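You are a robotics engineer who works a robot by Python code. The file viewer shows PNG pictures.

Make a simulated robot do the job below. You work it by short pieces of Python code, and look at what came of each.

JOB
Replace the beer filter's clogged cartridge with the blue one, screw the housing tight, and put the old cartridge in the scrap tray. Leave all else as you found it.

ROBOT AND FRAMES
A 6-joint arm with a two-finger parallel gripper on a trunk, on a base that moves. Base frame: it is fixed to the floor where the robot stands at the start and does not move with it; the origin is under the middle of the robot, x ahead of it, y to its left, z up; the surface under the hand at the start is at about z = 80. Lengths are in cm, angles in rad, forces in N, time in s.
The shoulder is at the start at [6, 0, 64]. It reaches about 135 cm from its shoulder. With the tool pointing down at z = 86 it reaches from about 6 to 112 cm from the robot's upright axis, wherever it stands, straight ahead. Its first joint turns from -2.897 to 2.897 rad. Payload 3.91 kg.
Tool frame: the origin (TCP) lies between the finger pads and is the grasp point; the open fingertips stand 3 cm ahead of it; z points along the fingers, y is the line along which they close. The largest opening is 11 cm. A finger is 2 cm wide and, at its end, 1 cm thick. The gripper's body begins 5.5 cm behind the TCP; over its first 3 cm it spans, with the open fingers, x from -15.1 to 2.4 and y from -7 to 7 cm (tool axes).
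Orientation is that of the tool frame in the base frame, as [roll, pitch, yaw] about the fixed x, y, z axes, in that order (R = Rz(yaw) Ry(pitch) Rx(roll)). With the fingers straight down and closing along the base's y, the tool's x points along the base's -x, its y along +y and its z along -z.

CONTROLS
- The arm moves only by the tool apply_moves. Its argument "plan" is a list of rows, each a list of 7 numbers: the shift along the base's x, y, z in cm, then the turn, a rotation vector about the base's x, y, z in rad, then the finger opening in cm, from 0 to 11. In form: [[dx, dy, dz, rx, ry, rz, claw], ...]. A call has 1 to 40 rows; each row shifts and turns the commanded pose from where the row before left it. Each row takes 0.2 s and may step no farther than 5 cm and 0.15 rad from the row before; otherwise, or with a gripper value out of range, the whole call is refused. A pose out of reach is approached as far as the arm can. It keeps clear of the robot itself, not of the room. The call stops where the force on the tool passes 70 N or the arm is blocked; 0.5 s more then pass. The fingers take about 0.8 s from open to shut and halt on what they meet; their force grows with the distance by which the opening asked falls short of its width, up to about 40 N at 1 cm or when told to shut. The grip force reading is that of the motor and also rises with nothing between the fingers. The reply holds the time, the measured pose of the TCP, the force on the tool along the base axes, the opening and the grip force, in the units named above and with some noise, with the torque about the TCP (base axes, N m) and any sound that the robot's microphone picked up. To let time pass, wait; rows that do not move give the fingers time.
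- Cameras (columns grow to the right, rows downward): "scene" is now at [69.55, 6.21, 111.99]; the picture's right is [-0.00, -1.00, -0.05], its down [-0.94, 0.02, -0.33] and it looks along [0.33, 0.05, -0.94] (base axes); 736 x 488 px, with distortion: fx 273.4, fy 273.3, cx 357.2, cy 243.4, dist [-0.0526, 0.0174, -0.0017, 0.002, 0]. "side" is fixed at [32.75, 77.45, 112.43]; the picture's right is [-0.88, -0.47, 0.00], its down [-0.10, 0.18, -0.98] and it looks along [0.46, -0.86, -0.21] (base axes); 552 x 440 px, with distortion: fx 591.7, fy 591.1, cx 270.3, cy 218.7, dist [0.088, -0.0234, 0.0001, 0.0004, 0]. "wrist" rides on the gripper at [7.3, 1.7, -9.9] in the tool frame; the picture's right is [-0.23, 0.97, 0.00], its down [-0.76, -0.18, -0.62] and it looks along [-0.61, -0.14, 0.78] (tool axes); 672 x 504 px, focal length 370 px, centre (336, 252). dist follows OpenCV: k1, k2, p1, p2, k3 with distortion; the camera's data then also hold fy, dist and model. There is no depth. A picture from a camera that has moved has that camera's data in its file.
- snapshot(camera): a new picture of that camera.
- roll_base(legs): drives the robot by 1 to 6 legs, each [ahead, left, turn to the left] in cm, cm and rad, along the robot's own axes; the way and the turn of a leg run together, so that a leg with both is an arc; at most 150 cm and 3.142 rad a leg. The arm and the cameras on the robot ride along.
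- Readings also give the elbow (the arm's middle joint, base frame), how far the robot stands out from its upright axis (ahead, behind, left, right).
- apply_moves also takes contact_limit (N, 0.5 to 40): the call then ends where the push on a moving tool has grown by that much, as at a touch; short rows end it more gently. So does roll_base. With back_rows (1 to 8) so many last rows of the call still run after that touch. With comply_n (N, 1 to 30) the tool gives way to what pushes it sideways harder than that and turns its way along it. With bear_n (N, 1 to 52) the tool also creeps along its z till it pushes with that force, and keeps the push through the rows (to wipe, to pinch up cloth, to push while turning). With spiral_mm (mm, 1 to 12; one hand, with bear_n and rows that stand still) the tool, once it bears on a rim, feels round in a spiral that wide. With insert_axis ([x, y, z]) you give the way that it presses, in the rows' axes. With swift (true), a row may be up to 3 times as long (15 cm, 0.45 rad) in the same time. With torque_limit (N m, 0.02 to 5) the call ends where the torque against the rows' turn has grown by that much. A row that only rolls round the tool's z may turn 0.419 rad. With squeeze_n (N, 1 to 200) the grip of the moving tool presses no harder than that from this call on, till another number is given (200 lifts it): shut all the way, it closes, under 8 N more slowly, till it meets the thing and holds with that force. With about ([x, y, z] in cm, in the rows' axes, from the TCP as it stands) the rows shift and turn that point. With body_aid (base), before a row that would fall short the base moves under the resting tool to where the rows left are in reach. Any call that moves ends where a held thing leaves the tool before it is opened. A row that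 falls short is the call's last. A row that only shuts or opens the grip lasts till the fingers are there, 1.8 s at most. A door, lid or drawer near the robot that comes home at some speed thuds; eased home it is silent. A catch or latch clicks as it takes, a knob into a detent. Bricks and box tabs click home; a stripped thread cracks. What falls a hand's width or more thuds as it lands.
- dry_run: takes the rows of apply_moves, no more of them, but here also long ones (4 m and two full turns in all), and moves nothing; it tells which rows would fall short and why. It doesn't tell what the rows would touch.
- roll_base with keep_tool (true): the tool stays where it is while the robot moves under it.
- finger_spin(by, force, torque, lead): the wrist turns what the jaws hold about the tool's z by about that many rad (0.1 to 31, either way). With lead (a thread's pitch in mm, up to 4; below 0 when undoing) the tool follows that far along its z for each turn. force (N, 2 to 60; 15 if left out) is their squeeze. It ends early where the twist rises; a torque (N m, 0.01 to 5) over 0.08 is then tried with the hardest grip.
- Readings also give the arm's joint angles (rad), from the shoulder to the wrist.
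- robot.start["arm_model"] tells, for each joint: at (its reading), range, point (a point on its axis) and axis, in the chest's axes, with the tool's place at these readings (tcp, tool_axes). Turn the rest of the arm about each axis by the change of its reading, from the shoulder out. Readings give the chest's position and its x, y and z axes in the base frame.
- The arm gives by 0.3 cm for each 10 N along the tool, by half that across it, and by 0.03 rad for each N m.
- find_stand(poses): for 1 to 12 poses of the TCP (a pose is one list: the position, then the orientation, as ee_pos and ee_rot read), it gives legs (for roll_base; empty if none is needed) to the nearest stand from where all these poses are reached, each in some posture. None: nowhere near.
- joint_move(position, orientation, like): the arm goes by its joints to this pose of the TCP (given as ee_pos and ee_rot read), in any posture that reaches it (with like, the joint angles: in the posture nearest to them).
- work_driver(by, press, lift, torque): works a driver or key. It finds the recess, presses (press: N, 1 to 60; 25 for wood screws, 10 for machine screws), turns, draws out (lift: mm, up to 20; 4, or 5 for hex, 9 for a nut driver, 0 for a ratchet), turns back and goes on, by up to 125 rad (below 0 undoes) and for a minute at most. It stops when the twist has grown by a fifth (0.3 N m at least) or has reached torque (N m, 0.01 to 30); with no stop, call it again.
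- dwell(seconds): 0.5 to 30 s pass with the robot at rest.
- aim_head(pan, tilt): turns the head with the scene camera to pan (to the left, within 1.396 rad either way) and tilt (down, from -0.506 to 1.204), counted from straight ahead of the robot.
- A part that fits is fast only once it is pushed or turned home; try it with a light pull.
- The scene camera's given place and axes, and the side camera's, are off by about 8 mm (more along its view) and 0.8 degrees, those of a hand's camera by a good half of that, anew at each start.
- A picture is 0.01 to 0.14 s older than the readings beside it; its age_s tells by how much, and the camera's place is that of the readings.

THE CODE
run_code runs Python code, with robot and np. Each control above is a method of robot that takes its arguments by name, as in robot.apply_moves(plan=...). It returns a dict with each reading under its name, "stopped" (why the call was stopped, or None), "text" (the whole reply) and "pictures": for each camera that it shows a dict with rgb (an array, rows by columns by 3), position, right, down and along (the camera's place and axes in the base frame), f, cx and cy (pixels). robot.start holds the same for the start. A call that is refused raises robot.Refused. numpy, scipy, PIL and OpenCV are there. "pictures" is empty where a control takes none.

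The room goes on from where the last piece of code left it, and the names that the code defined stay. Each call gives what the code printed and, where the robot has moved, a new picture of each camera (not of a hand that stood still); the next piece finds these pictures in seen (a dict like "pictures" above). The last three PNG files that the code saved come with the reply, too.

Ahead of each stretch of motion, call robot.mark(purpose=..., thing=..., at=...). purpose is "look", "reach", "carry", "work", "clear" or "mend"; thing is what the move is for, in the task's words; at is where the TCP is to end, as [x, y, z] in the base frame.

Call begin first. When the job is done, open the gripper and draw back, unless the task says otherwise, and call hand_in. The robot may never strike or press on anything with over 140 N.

Request:
begin()

```text
The code runs in /workdir/runs/start0.
clock: 0.0
ee_pos: [55.33, 5.85, 107.7]
ee_rot: [3.141, 0.0, 3.141]
ft_force: [-0.1, -0.8, 0.5]
moment: [-0.03, 0.03, -0.01]
width: 11.01
grasp_force: 0.0
joint angles: [-0.117, -0.166, 0.0, 1.728, 0.0, 1.578, 0.117]
elbow: [0.45, -0.5, 123.22]
robot x, y, heading: [0.05, 0.22, -0.0]
stands out: [70.7, 30.5, 30.5, 30.5]
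chest position: [6.13, 0.09, 63.85]
chest axes: [[1.0, 0.0, -0.0022], [0.0, 1.0, -0.0001], [0.0022, 0.0001, 1.0]]
head pan, tilt: [0.051, -0.335]
at 0 s; pictures: scene, wrist, side
```

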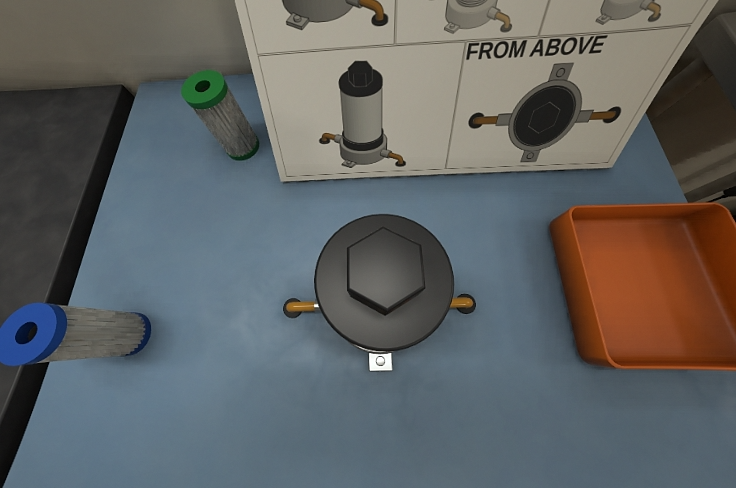

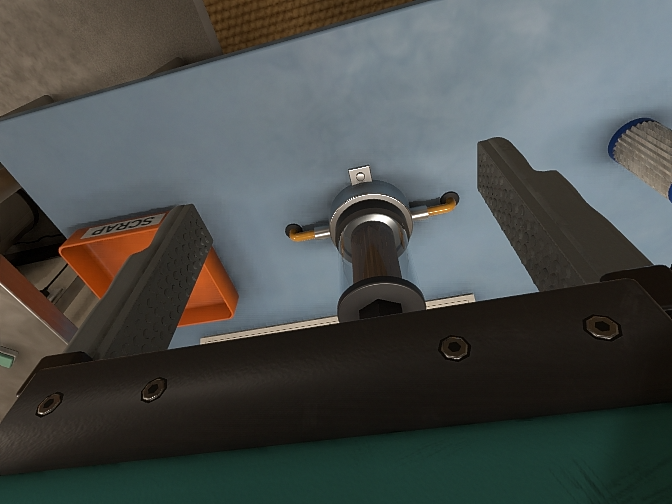

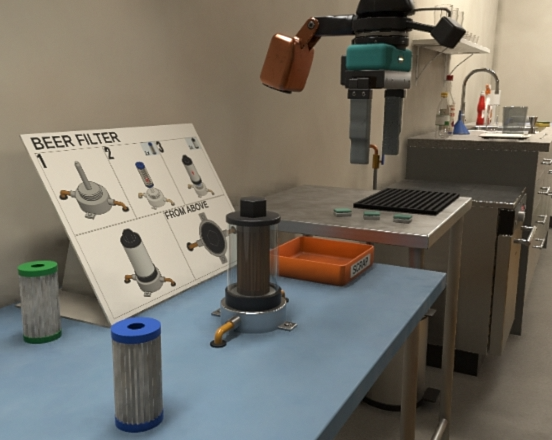

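```python
from PIL import Image
import cv2, json
s=robot.start
print({k:v for k,v in s.items() if k not in('pictures','text')})
for k,p in s['pictures'].items():
    print(k,{a:b for a,b in p.items() if a!='rgb'})
def save(p,name,box=None,sc=2):
    im=Image.fromarray(p['rgb'] if isinstance(p,dict) else p)
    if box: im=im.crop(box)
    im=im.resize((int(im.width*sc),int(im.height*sc)),Image.LANCZOS); im.save(name)
P0=s['pictures']
save(P0['side'],'a.png',(0,110,280,350),4)
save(P0['side'],'b.png',(180,180,400,370),5)
save(P0['scene'],'c.png',None,2)
```

```text
{'stopped': None, 'clock': 0.0, 'ee_pos': [55.33, 5.85, 107.7], 'ee_rot': [3.141, 0.0, 3.141], 'ft_force': [-0.1, -0.8, 0.5], 'moment': [-0.03, 0.03, -0.01], 'width': 11.01, 'grasp_force': 0.0, 'joint angles': [-0.117, -0.166, 0.0, 1.728, 0.0, 1.578, 0.117], 'elbow': [0.45, -0.5, 123.22], 'robot x, y, heading': [0.05, 0.22, -0.0], 'stands out': [70.7, 30.5, 30.5, 30.5], 'chest position': [6.13, 0.09, 63.85], 'chest axes': [[1.0, 0.0, -0.0022], [0.0, 1.0, -0.0001], [0.0022, 0.0001, 1.0]], 'head pan, tilt': [0.051, -0.335], 'arm_model': {'at': [-0.11676, -0.16581, 0.0, 1.7277, -0.00017, 1.57848, 0.11694], 'range': [[-2.86234, 2.86234], [-1.46608, 2.05949], [0.0, 0.0], [0.03491, 2.56563], [-2.86234, 2.86234], [-2.00713, 2.00713], [-3.00197, 3.00197]], 'point': [[-0.11, -0.01, -14.93], [-0.14, -0.01, 0.07], [-3.09, -0.35, 17.6], [-5.46, -0.63, 59.28], [11.88, 1.41, 64.1], [48.84, 5.74, 64.51], [48.86, 5.74, 57.51]], 'axis': [[0.0022, 0.0001, -1.0], [-0.1164, 0.9932, -0.0001], [0.0, 0.0, 0.0], [-0.1164, 0.9932, -0.0001], [0.9931, 0.1164, 0.011], [-0.1164, 0.9932, -0.0002], [0.0035, 0.0002, -1.0]], 'slides': [False, False, False, False, False, False, False], 'tcp': [48.91, 5.74, 44.01], 'tool_axes': [[-1.0, 0.0002, -0.0035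], [0.0002, 1.0, 0.0002], [0.0035, 0.0002, -1.0]]}}
scene {'position': array([ 69.55,   6.21, 111.99]), 'right': array([-2.000e-04, -9.987e-01, -5.090e-02]), 'down': array([-0.9449,  0.0169, -0.3268]), 'along': array([ 0.3273,  0.048 , -0.9437]), 'f': 273.4, 'cx': 357.2, 'cy': 243.4, 'fy': 273.3, 'dist': array([-0.0526,  0.0174, -0.0017,  0.002 ,  0.    ]), 'model': 'radial', 'age_s': 0.032}
wrist {'position': array([ 48.07,   7.57, 117.55]), 'right': array([ 0.2276,  0.9738, -0.0015]), 'down': array([ 0.7616, -0.177 ,  0.6235]), 'along': array([ 0.6068, -0.1431, -0.7818]), 'f': 370.3, 'cx': 336.0, 'cy': 252.0, 'age_s': 0.042}
side {'position': array([ 32.75,  77.45, 112.43]), 'right': array([-0.8827, -0.4699,  0.    ]), 'down': array([-0.0968,  0.1819, -0.9785]), 'along': array([ 0.4598, -0.8638, -0.206 ]), 'f': 591.7, 'cx': 270.3, 'cy': 218.7, 'fy': 591.1, 'dist': array([ 0.088 , -0.0234,  0.0001,  0.0004,  0.    ]), 'model': 'radial', 'age_s': 0.056}
at 0 s; pictures: a.png, b.png, c.png
```

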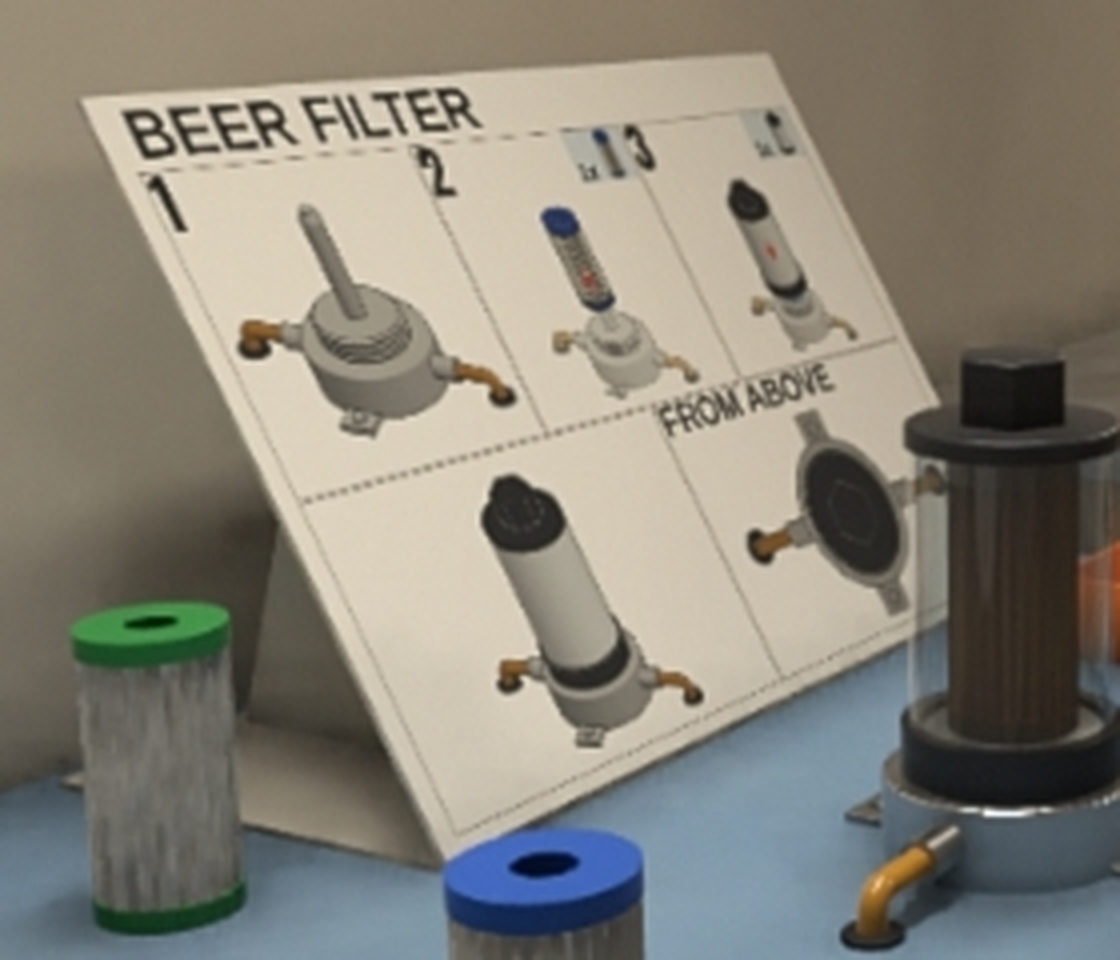

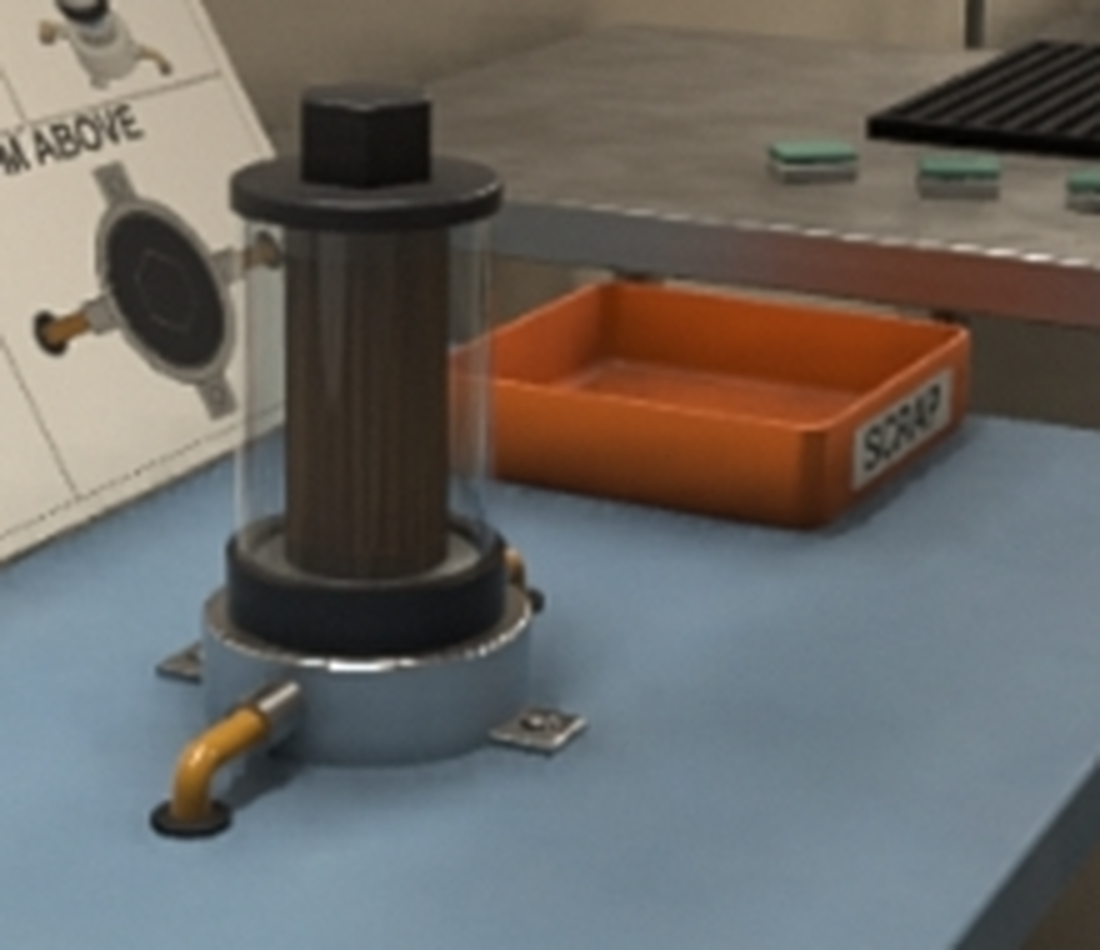

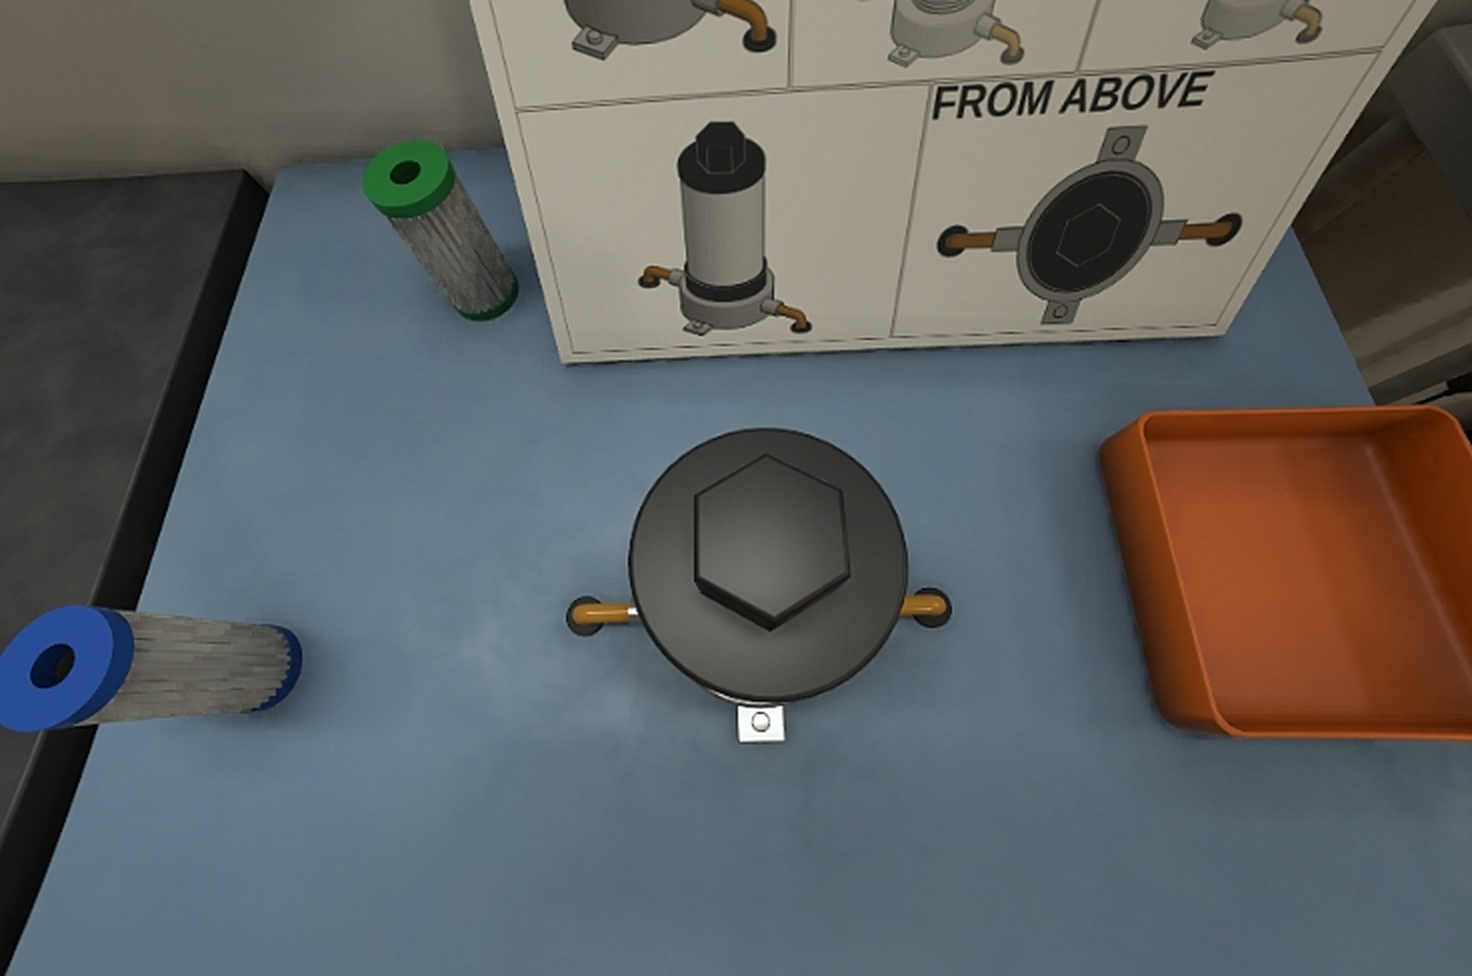

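```python
from scipy.spatial.transform import Rotation as Rot
from scipy.optimize import least_squares
def K(p): return np.array([[p['f'],0,p['cx']],[0,p.get('fy',p['f']),p['cy']],[0,0,1.]])
def D(p): return np.array(p.get('dist',np.zeros(5)),float)
def RM(p): return np.array([p['right'],p['down'],p['along']],float)
def ray(p,uv):
    n=cv2.undistortPointsIter(np.array([[uv]],float),K(p),D(p),None,None,(3,100,1e-9))[0,0]
    d=RM(p).T@np.array([n[0],n[1],1]); return np.array(p['position'],float),d/np.linalg.norm(d)
def proj(p,X):
    X=np.atleast_2d(np.array(X,float)); c=(X-p['position'])@RM(p).T
    return cv2.projectPoints(c,np.zeros(3),np.zeros(3),K(p),D(p))[0][:,0]
def onz(p,uv,z):
    o,d=ray(p,uv); return o+d*(z-o[2])/d[2]
def tri(*obs):
    A=np.zeros((3,3));b=np.zeros(3)
    for p,uv in obs:
        o,d=ray(p,uv);M=np.eye(3)-np.outer(d,d);A+=M;b+=M@o
    X=np.linalg.solve(A,b)
    return X.round(2),[(proj(p,X)[0]-uv).round(1) for p,uv in obs]
np.set_printoptions(suppress=True,precision=3)
sc,wr,sd=P0['scene'],P0['wrist'],P0['side']
print('bolt',tri((sc,(380,360.5)),(wr,(360,177)),(sd,(287.6,323.6))))
print('gromL',tri((sc,(292.5,308)),(wr,(450,199)),(sd,(217.6,343.4))))
print('gromR',tri((sc,(465.5,303.5)),(wr,(293,231))))
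print('hex',tri((sc,(385,266.5)),(sd,(252.7,198.6))))
print('blue top',tri((sc,(25.7,332.7)),(sd,(136,325.7))))
print('green top',tri((sc,(202,86)),(sd,(37,265.3))))
print('card BL',tri((sc,(281,182)),(sd,(110.5,326.5))))
print('tray corner',tri((sc,(612,366)),(sd,(342,265))))
for n,uv in dict(cardBL=(281,182),cardBR=(612,167),trayBL=(585,362),trayTL=(550,225)).items(): print(n,onz(sc,uv,80))
save(wr,'a.png',(270,150,480,330),5)
save(sc,'b.png',(270,200,490,380),5)
save(sd,'c.png',(90,300,190,440),7)
```

```text
bolt (array([67.5 ,  5.68, 80.27]), [array([-2.9, -3.4]), array([-0.3,  2.1]), array([4.1, 0.5])])
gromL (array([73.03, 15.58, 79.82]), [array([-0.8, -1.9]), array([1.2, 2.5]), array([3.8, 1.8])])
gromR (array([73.18, -4.28, 79.51]), [array([-3.4,  0.3]), array([-2.7,  1.2])])
hex (array([73.43,  5.61, 97.9 ]), [array([-3.1, -5.7]), array([2.4, 0.4])])
blue top (array([69.71, 35.45, 90.26]), [array([-1.5, -1.6]), array([1.6, 0.8])])
green top (array([95.87, 24.73, 90.3 ]), [array([1.3, 2.3]), array([-1.1, -1.5])])
card BL (array([89.65, 18.28, 80.28]), [array([-0.2, -0.3]), array([0.3, 0.2])])
tray corner (array([ 67.4 , -15.41,  83.92]), [array([-8.5, -7.5]), array([ 4.1, -1.9])])
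cardBL [89.775 18.352 80.   ]
cardBR [ 90.828 -26.345  80.   ]
trayBL [ 66.784 -16.411  80.   ]
trayTL [ 82.611 -16.174  80.   ]
at 0 s; pictures: a.png, b.png, c.png
```

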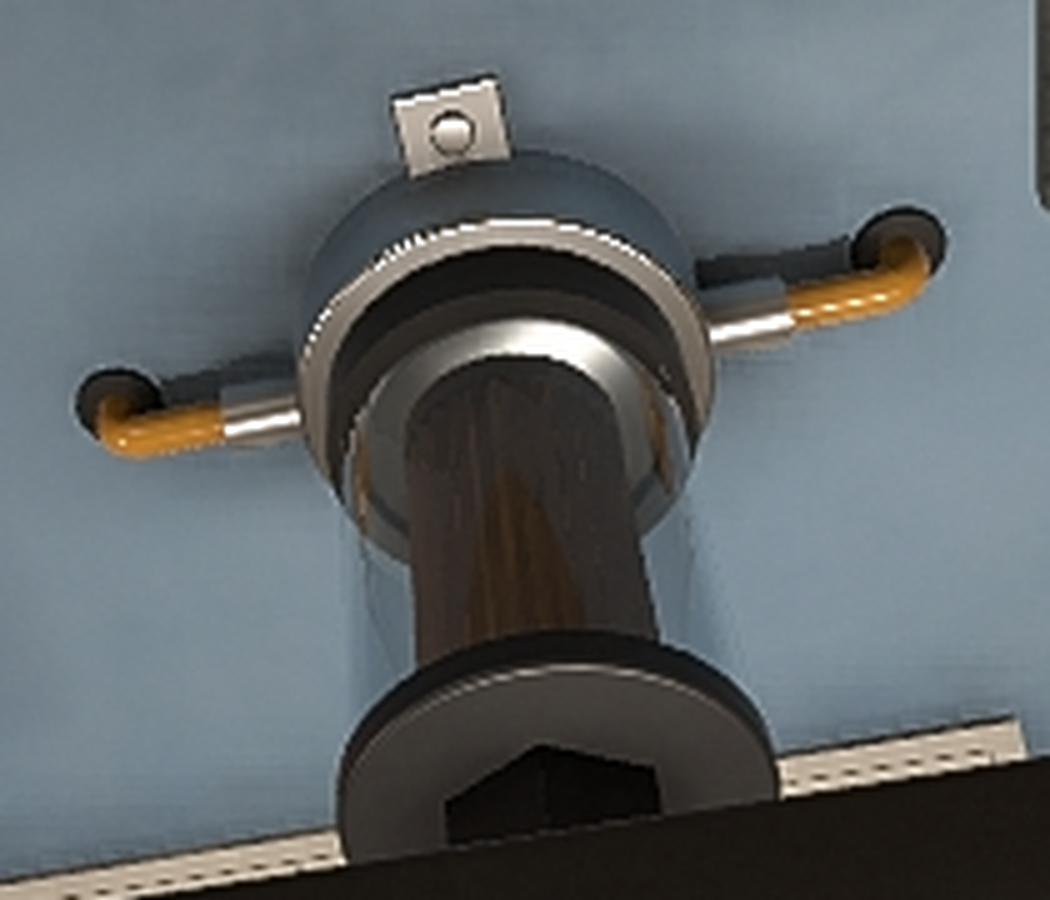

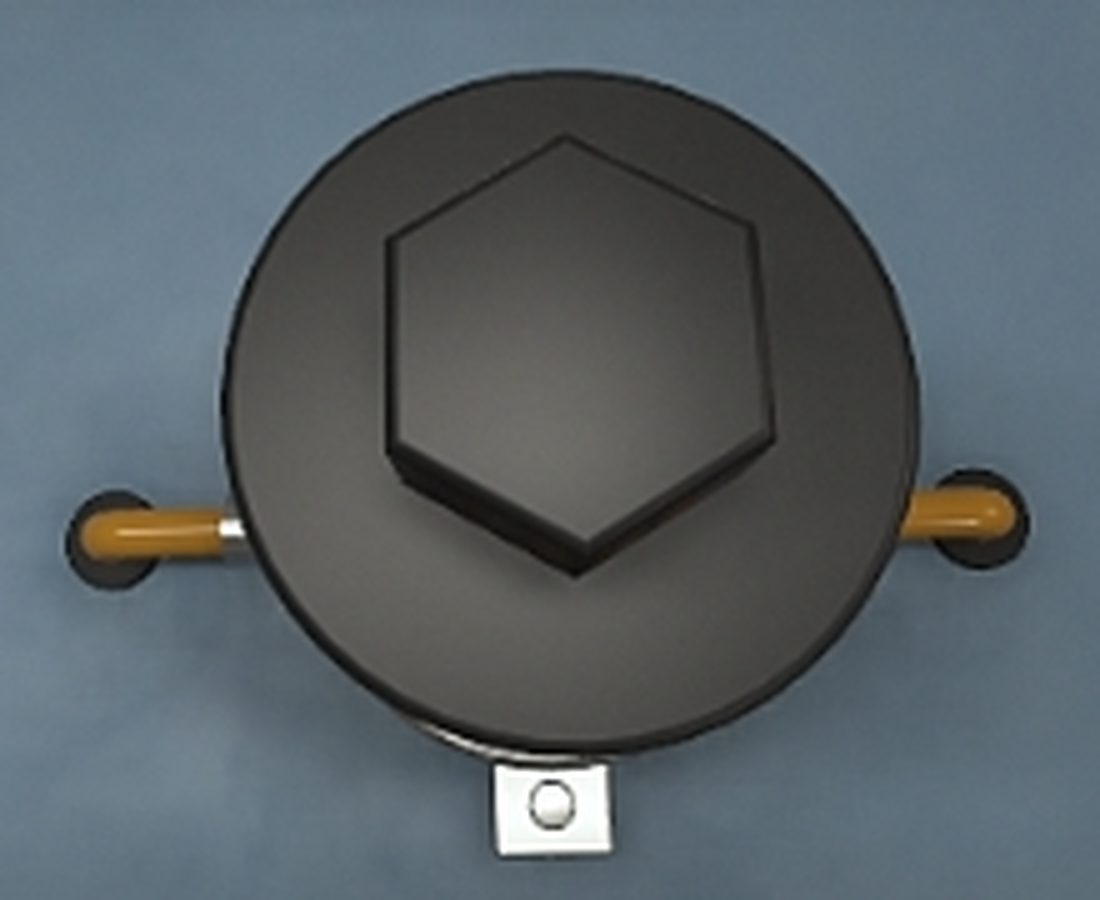

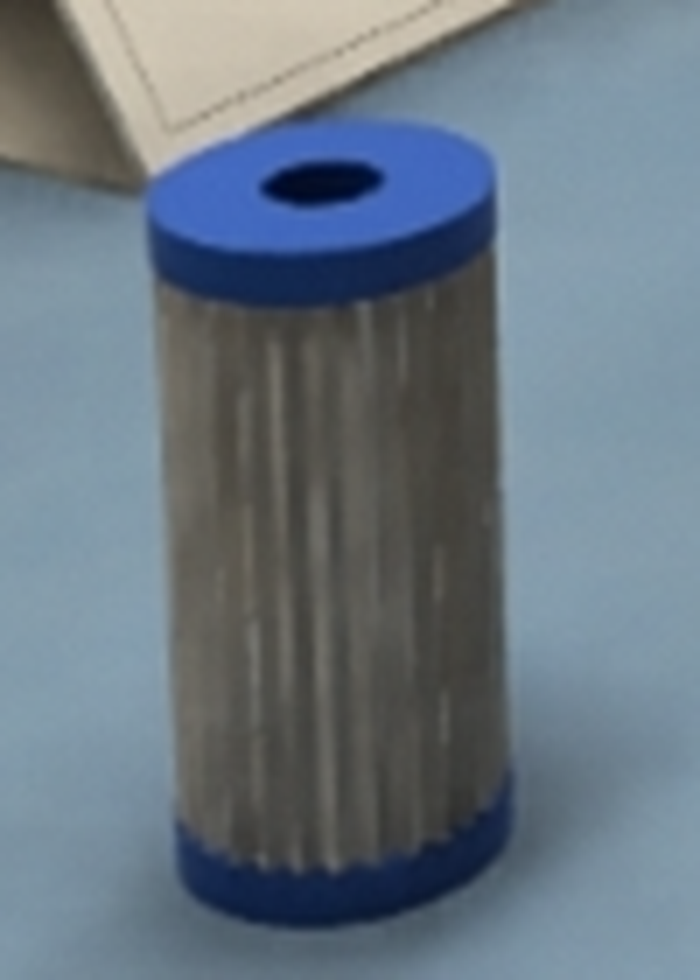

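```python
last=robot.start
LOG=[]
def Rt(r): return Rot.from_euler('xyz',r['ee_rot'])
R0=Rot.from_euler('xyz',[np.pi,0,np.pi])
def yaw_of(r):
    y=(Rt(r)*R0.inv()).as_euler('zyx')[0]
    j=r['joint angles']; g=-(j[6]+j[0])
    return y+2*np.pi*np.round((g-y)/(2*np.pi))
def show(r):
    global last
    last=r; LOG.append(r)
    print('t',r['clock'],'pos',r['ee_pos'],'rot',r['ee_rot'],'yaw %.1f'%np.degrees(yaw_of(r)),'F',r['ft_force'],'M',r['moment'],'w',r['width'],'gf',r['grasp_force'],'stop',r['stopped'])
    known=('clock','ee_pos','ee_rot','ft_force','moment','width','grasp_force','joint angles','elbow','robot x','stands out','chest','head pan')
    for l in r['text'].splitlines():
        if not l.startswith(known): print('   |',l)
    return r
def path(pts,yaw=None,w=None,v=3.0,wv=0.13,yaw_span=(0,1),w_span=(0,1),w0=None,rnd=2.0,level=True,nmin=2):
    """rows along a rounded polyline from the present pose, eased at both ends"""
    p0=np.array(last['ee_pos'],float); Pn=[p0]+[np.array(p,float) for p in pts]
    dense=[Pn[0]]
    for i in range(1,len(Pn)-1):
        a,b,c=Pn[i-1],Pn[i],Pn[i+1]
        la,lc=np.linalg.norm(b-a),np.linalg.norm(c-b)
        ri=rnd[i-1] if hasattr(rnd,'__len__') else rnd
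        ra=min(ri,la*(0.95 if i==1 else .5)); rc=min(ri,lc*(0.95 if i==len(Pn)-2 else .5))
        s_,e_=b+(a-b)/la*ra,b+(c-b)/lc*rc
        for t in np.linspace(0,1,15): dense.append((1-t)**2*s_+2*t*(1-t)*b+t*t*e_)
    dense.append(Pn[-1]); dense=np.array(dense)
    S=np.r_[0,np.cumsum(np.linalg.norm(np.diff(dense,axis=0),axis=1))]; L=S[-1]
    y0=yaw_of(last); dy=0 if yaw is None else yaw-y0
    tilt=(Rot.from_euler('z',y0)*R0*Rt(last).inv()).as_rotvec() if level else np.zeros(3)
    if w0 is None: w0=WC
    if w is None: w=w0
    for n in range(nmin,41):
        k=np.arange(n)+.5; sp=np.minimum(1,np.minimum(k,n-k)/2.5); u=np.r_[0,np.cumsum(sp)]/sp.sum()
        f=lambda s:np.clip((u-s[0])/(s[1]-s[0]),0,1)
        if np.diff(u).max()*L<=v and np.abs(np.diff(f(yaw_span))*dy).max()<=wv: break
    X=np.stack([np.interp(u*L,S,dense[:,i]) for i in range(3)],1)
    Rs=[Rot.from_euler('z',dy*a)*Rot.from_rotvec(tilt*b) for a,b in zip(f(yaw_span),f(yaw_span))]
    W=w0+(w-w0)*f(w_span)
    return [[*map(float,X[i+1]-X[i]),*map(float,(Rs[i+1]*Rs[i].inv()).as_rotvec()),float(W[i+1])] for i in range(n)]
WC=11.0
def go(rows,**k):
    global WC
    r=show(robot.apply_moves(plan=rows,**k)); WC=rows[-1][6]; return r
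rows=path([[71.5,5.6,106],[73.3,5.6,103]],yaw=np.radians(-120),w=7,wv=0.145)
print(len(rows)); print(robot.dry_run(plan=rows+[[0,0,-4,0,0,0,7],[0,0,0,0,0,2.5,7],[0,0,0,0,0,2.5,7]])['text'])
print(proj(sd,[sc['position'],wr['position'],[55.33,5.85+5.5,104.7],[55.33,5.85-5.5,104.7]]))
for uv in [(566,133),(755,223),(776,438),(586,550),(387,451),(386,237)]:
    print(onz(sc,(270+uv[0]/5-.5,200+uv[1]/5-.5),98.5))
save(sd,'a.png',(240,0,480,180),5)
save(wr,'b.png',None,2)
```

```text
17
every row is in reach
[[277.812  97.178]
 [445.041  45.176]
 [365.948 161.65 ]
 [393.649 153.337]]
[75.178  5.538 98.5  ]
[74.131  3.622 98.5  ]
[71.896  3.58  98.5  ]
[70.831  5.476 98.5  ]
[71.806  7.409 98.5  ]
[74.045  7.445 98.5  ]
at 0 s; pictures: scene, wrist, side, a.png, b.png
```

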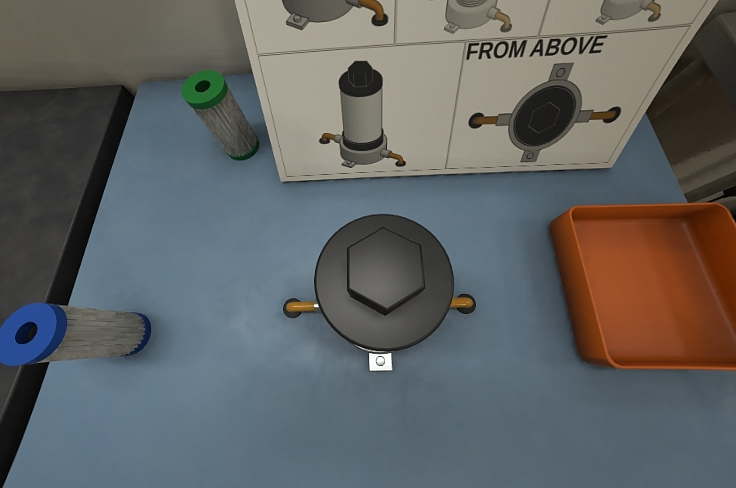

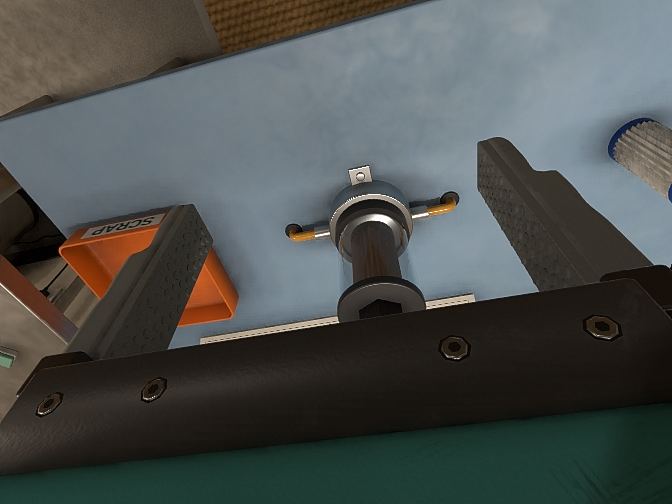

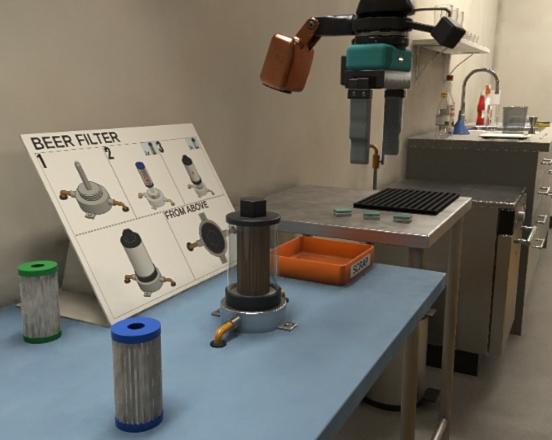

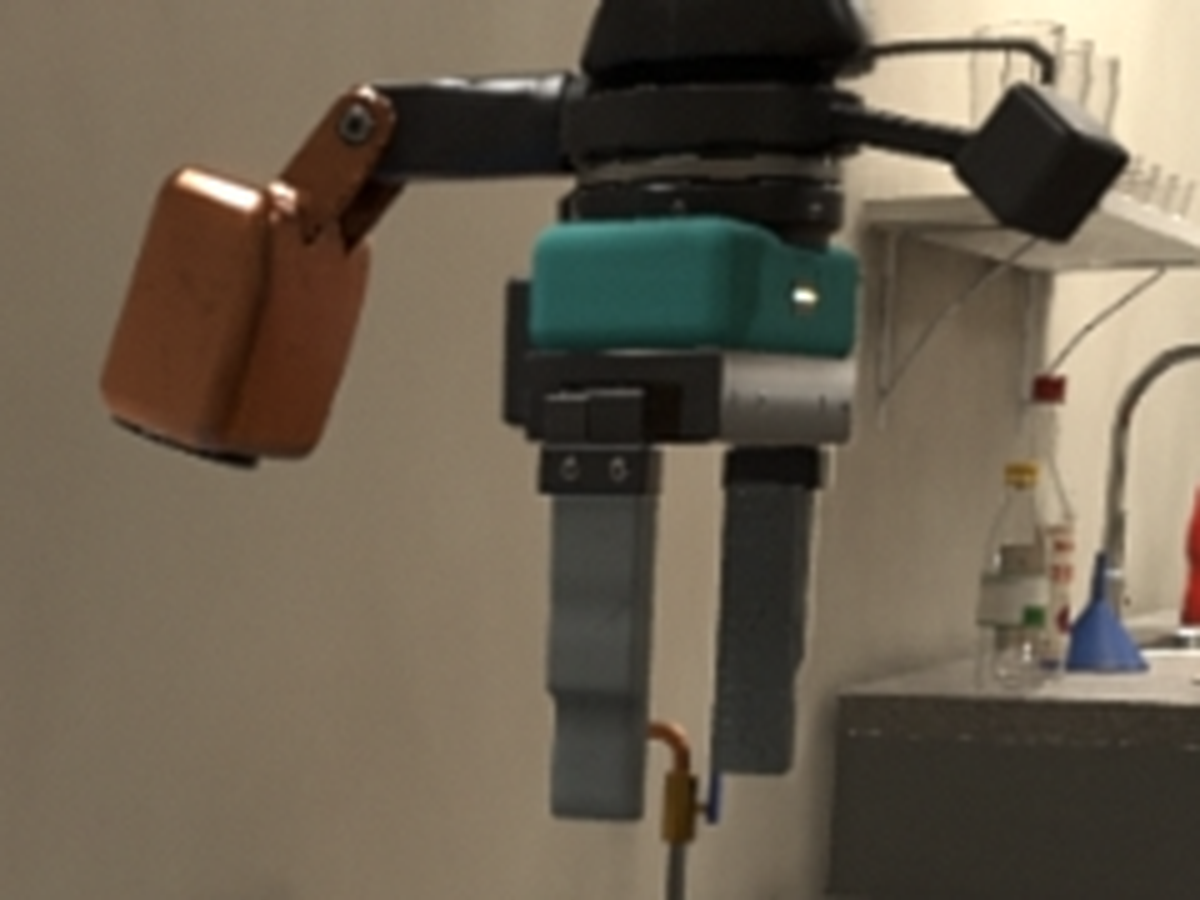

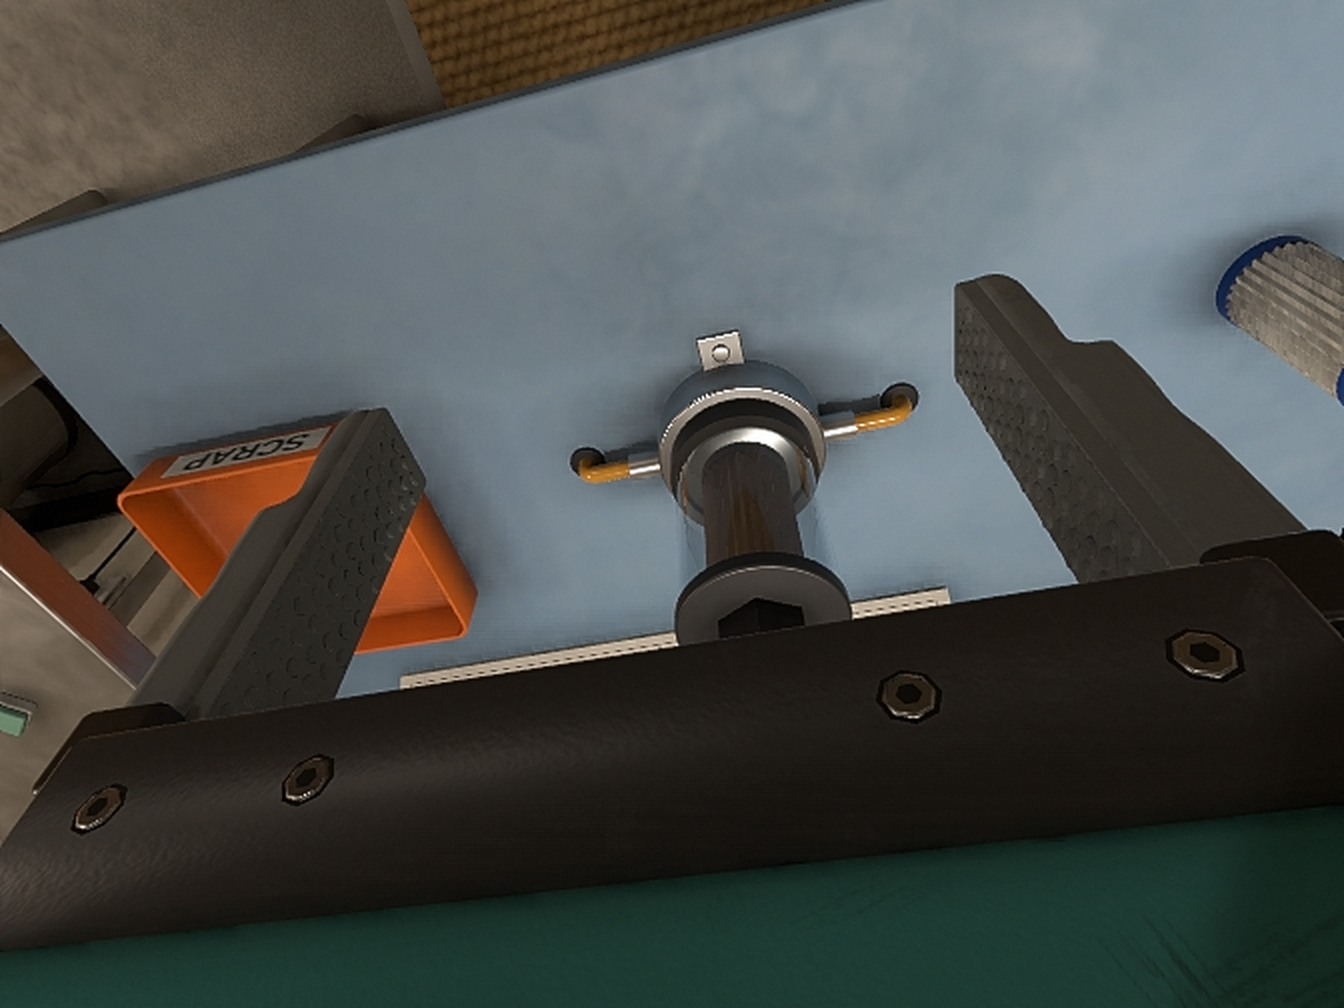

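```python
VIEWS=[(robot.start,robot.start['pictures'])]
robot.mark(purpose='reach',thing='filter housing (hex knob)',at=[73.2,5.6,99.3])
rows=path([[73.2,5.6,106.5],[73.2,5.6,103]],yaw=np.radians(-119.5),w=6.5,wv=0.145,rnd=4)
r=go(rows)
print(r['joint angles'],list(r['pictures']))
```

```text
t 5.0 pos [73.23, 5.44, 103.04] rot [-3.14, 0.003, 1.059] yaw -119.3 F [-0.8, -0.1, 0.2] M [0.0, 0.03, 0.01] w 6.39 gf 0.0 stop None
   | joints allow a turn about the tool's z of: [0.698, -5.061]
[-0.082, 0.129, 0.0, 1.496, -0.002, 1.517, 2.164] []
at 5 s; pictures: scene, wrist, side
```

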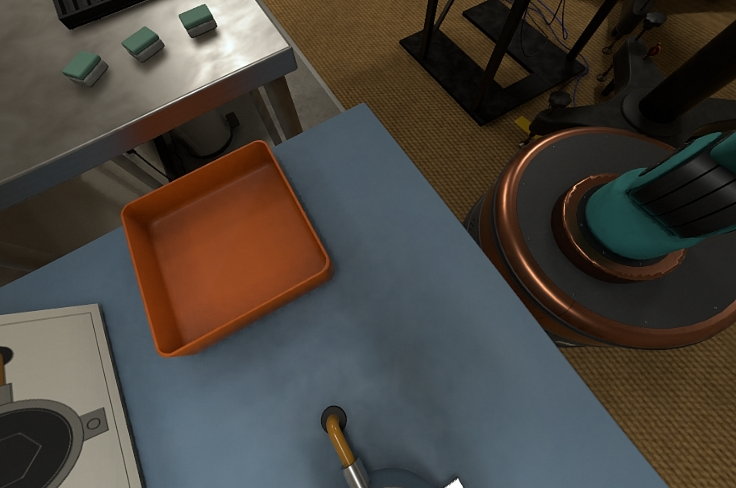

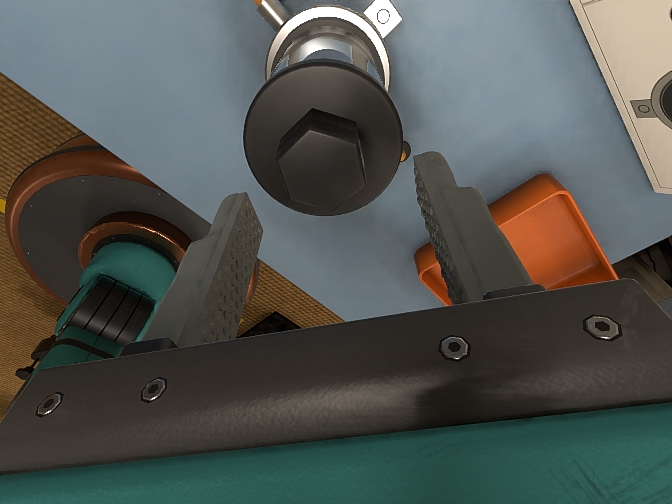

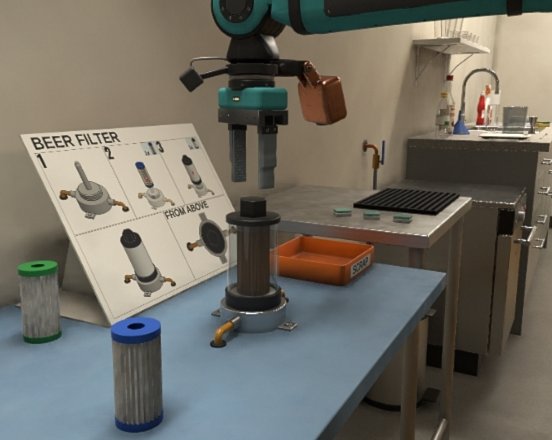

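```python
VIEWS.append((last,dict(seen)))
from PIL import ImageDraw
def crop(p,name,box,sc=5,gamma=1.0,pts=None,step=10):
    a=(255*(p['rgb']/255.)**gamma).astype(np.uint8)
    im=Image.fromarray(a).crop(box); im=im.resize((im.width*sc,im.height*sc),Image.BICUBIC)
    d=ImageDraw.Draw(im)
    for x in range(-(-box[0]//step)*step,box[2],step):
        X=(x-box[0]+.5)*sc; d.line([(X,0),(X,6)],fill='yellow'); d.text((X+2,6),str(x),fill='yellow')
    for y in range(-(-box[1]//step)*step,box[3],step):
        Y=(y-box[1]+.5)*sc; d.line([(0,Y),(6,Y)],fill='yellow'); d.text((8,Y-4),str(y),fill='yellow')
    if pts is not None:
        for u,v in pts:
            X,Y=(u-box[0]+.5)*sc,(v-box[1]+.5)*sc; d.ellipse([X-1.5,Y-1.5,X+1.5,Y+1.5],fill='red')
    im.save(name)
def tool2base(r,X): return Rt(r).apply(np.atleast_2d(X))+r['ee_pos']
def tips(r): 
    w=r['width']/2; return tool2base(r,[[1,-w,3],[-1,-w,3],[1,w,3],[-1,w,3]])
crop(seen['wrist'],'a.png',(200,0,470,260),4,0.6,proj(seen['wrist'],tips(last)))
crop(seen['side'],'b.png',(200,140,310,250),9,0.7,proj(seen['side'],tips(last)))
crop(wr,'c.png',(160,120,520,350),4,0.7,proj(wr,tips(robot.start)))
for rr,pp in VIEWS:
    for c in('wrist','scene'):
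        print(c,Rt(rr).inv().apply(pp[c]['position']-np.array(rr['ee_pos'])),Rt(rr).inv().apply(pp[c]['along']))
```

```text
wrist [ 7.261  1.722 -9.849] [-0.607 -0.143  0.782]
scene [-14.22    0.371  -4.29 ] [-0.327  0.048  0.944]
wrist [ 7.469  1.633 -9.915] [-0.607 -0.142  0.782]
scene [-14.103   0.453  -4.338] [-0.328  0.048  0.943]
at 5 s; pictures: a.png, b.png, c.png
```

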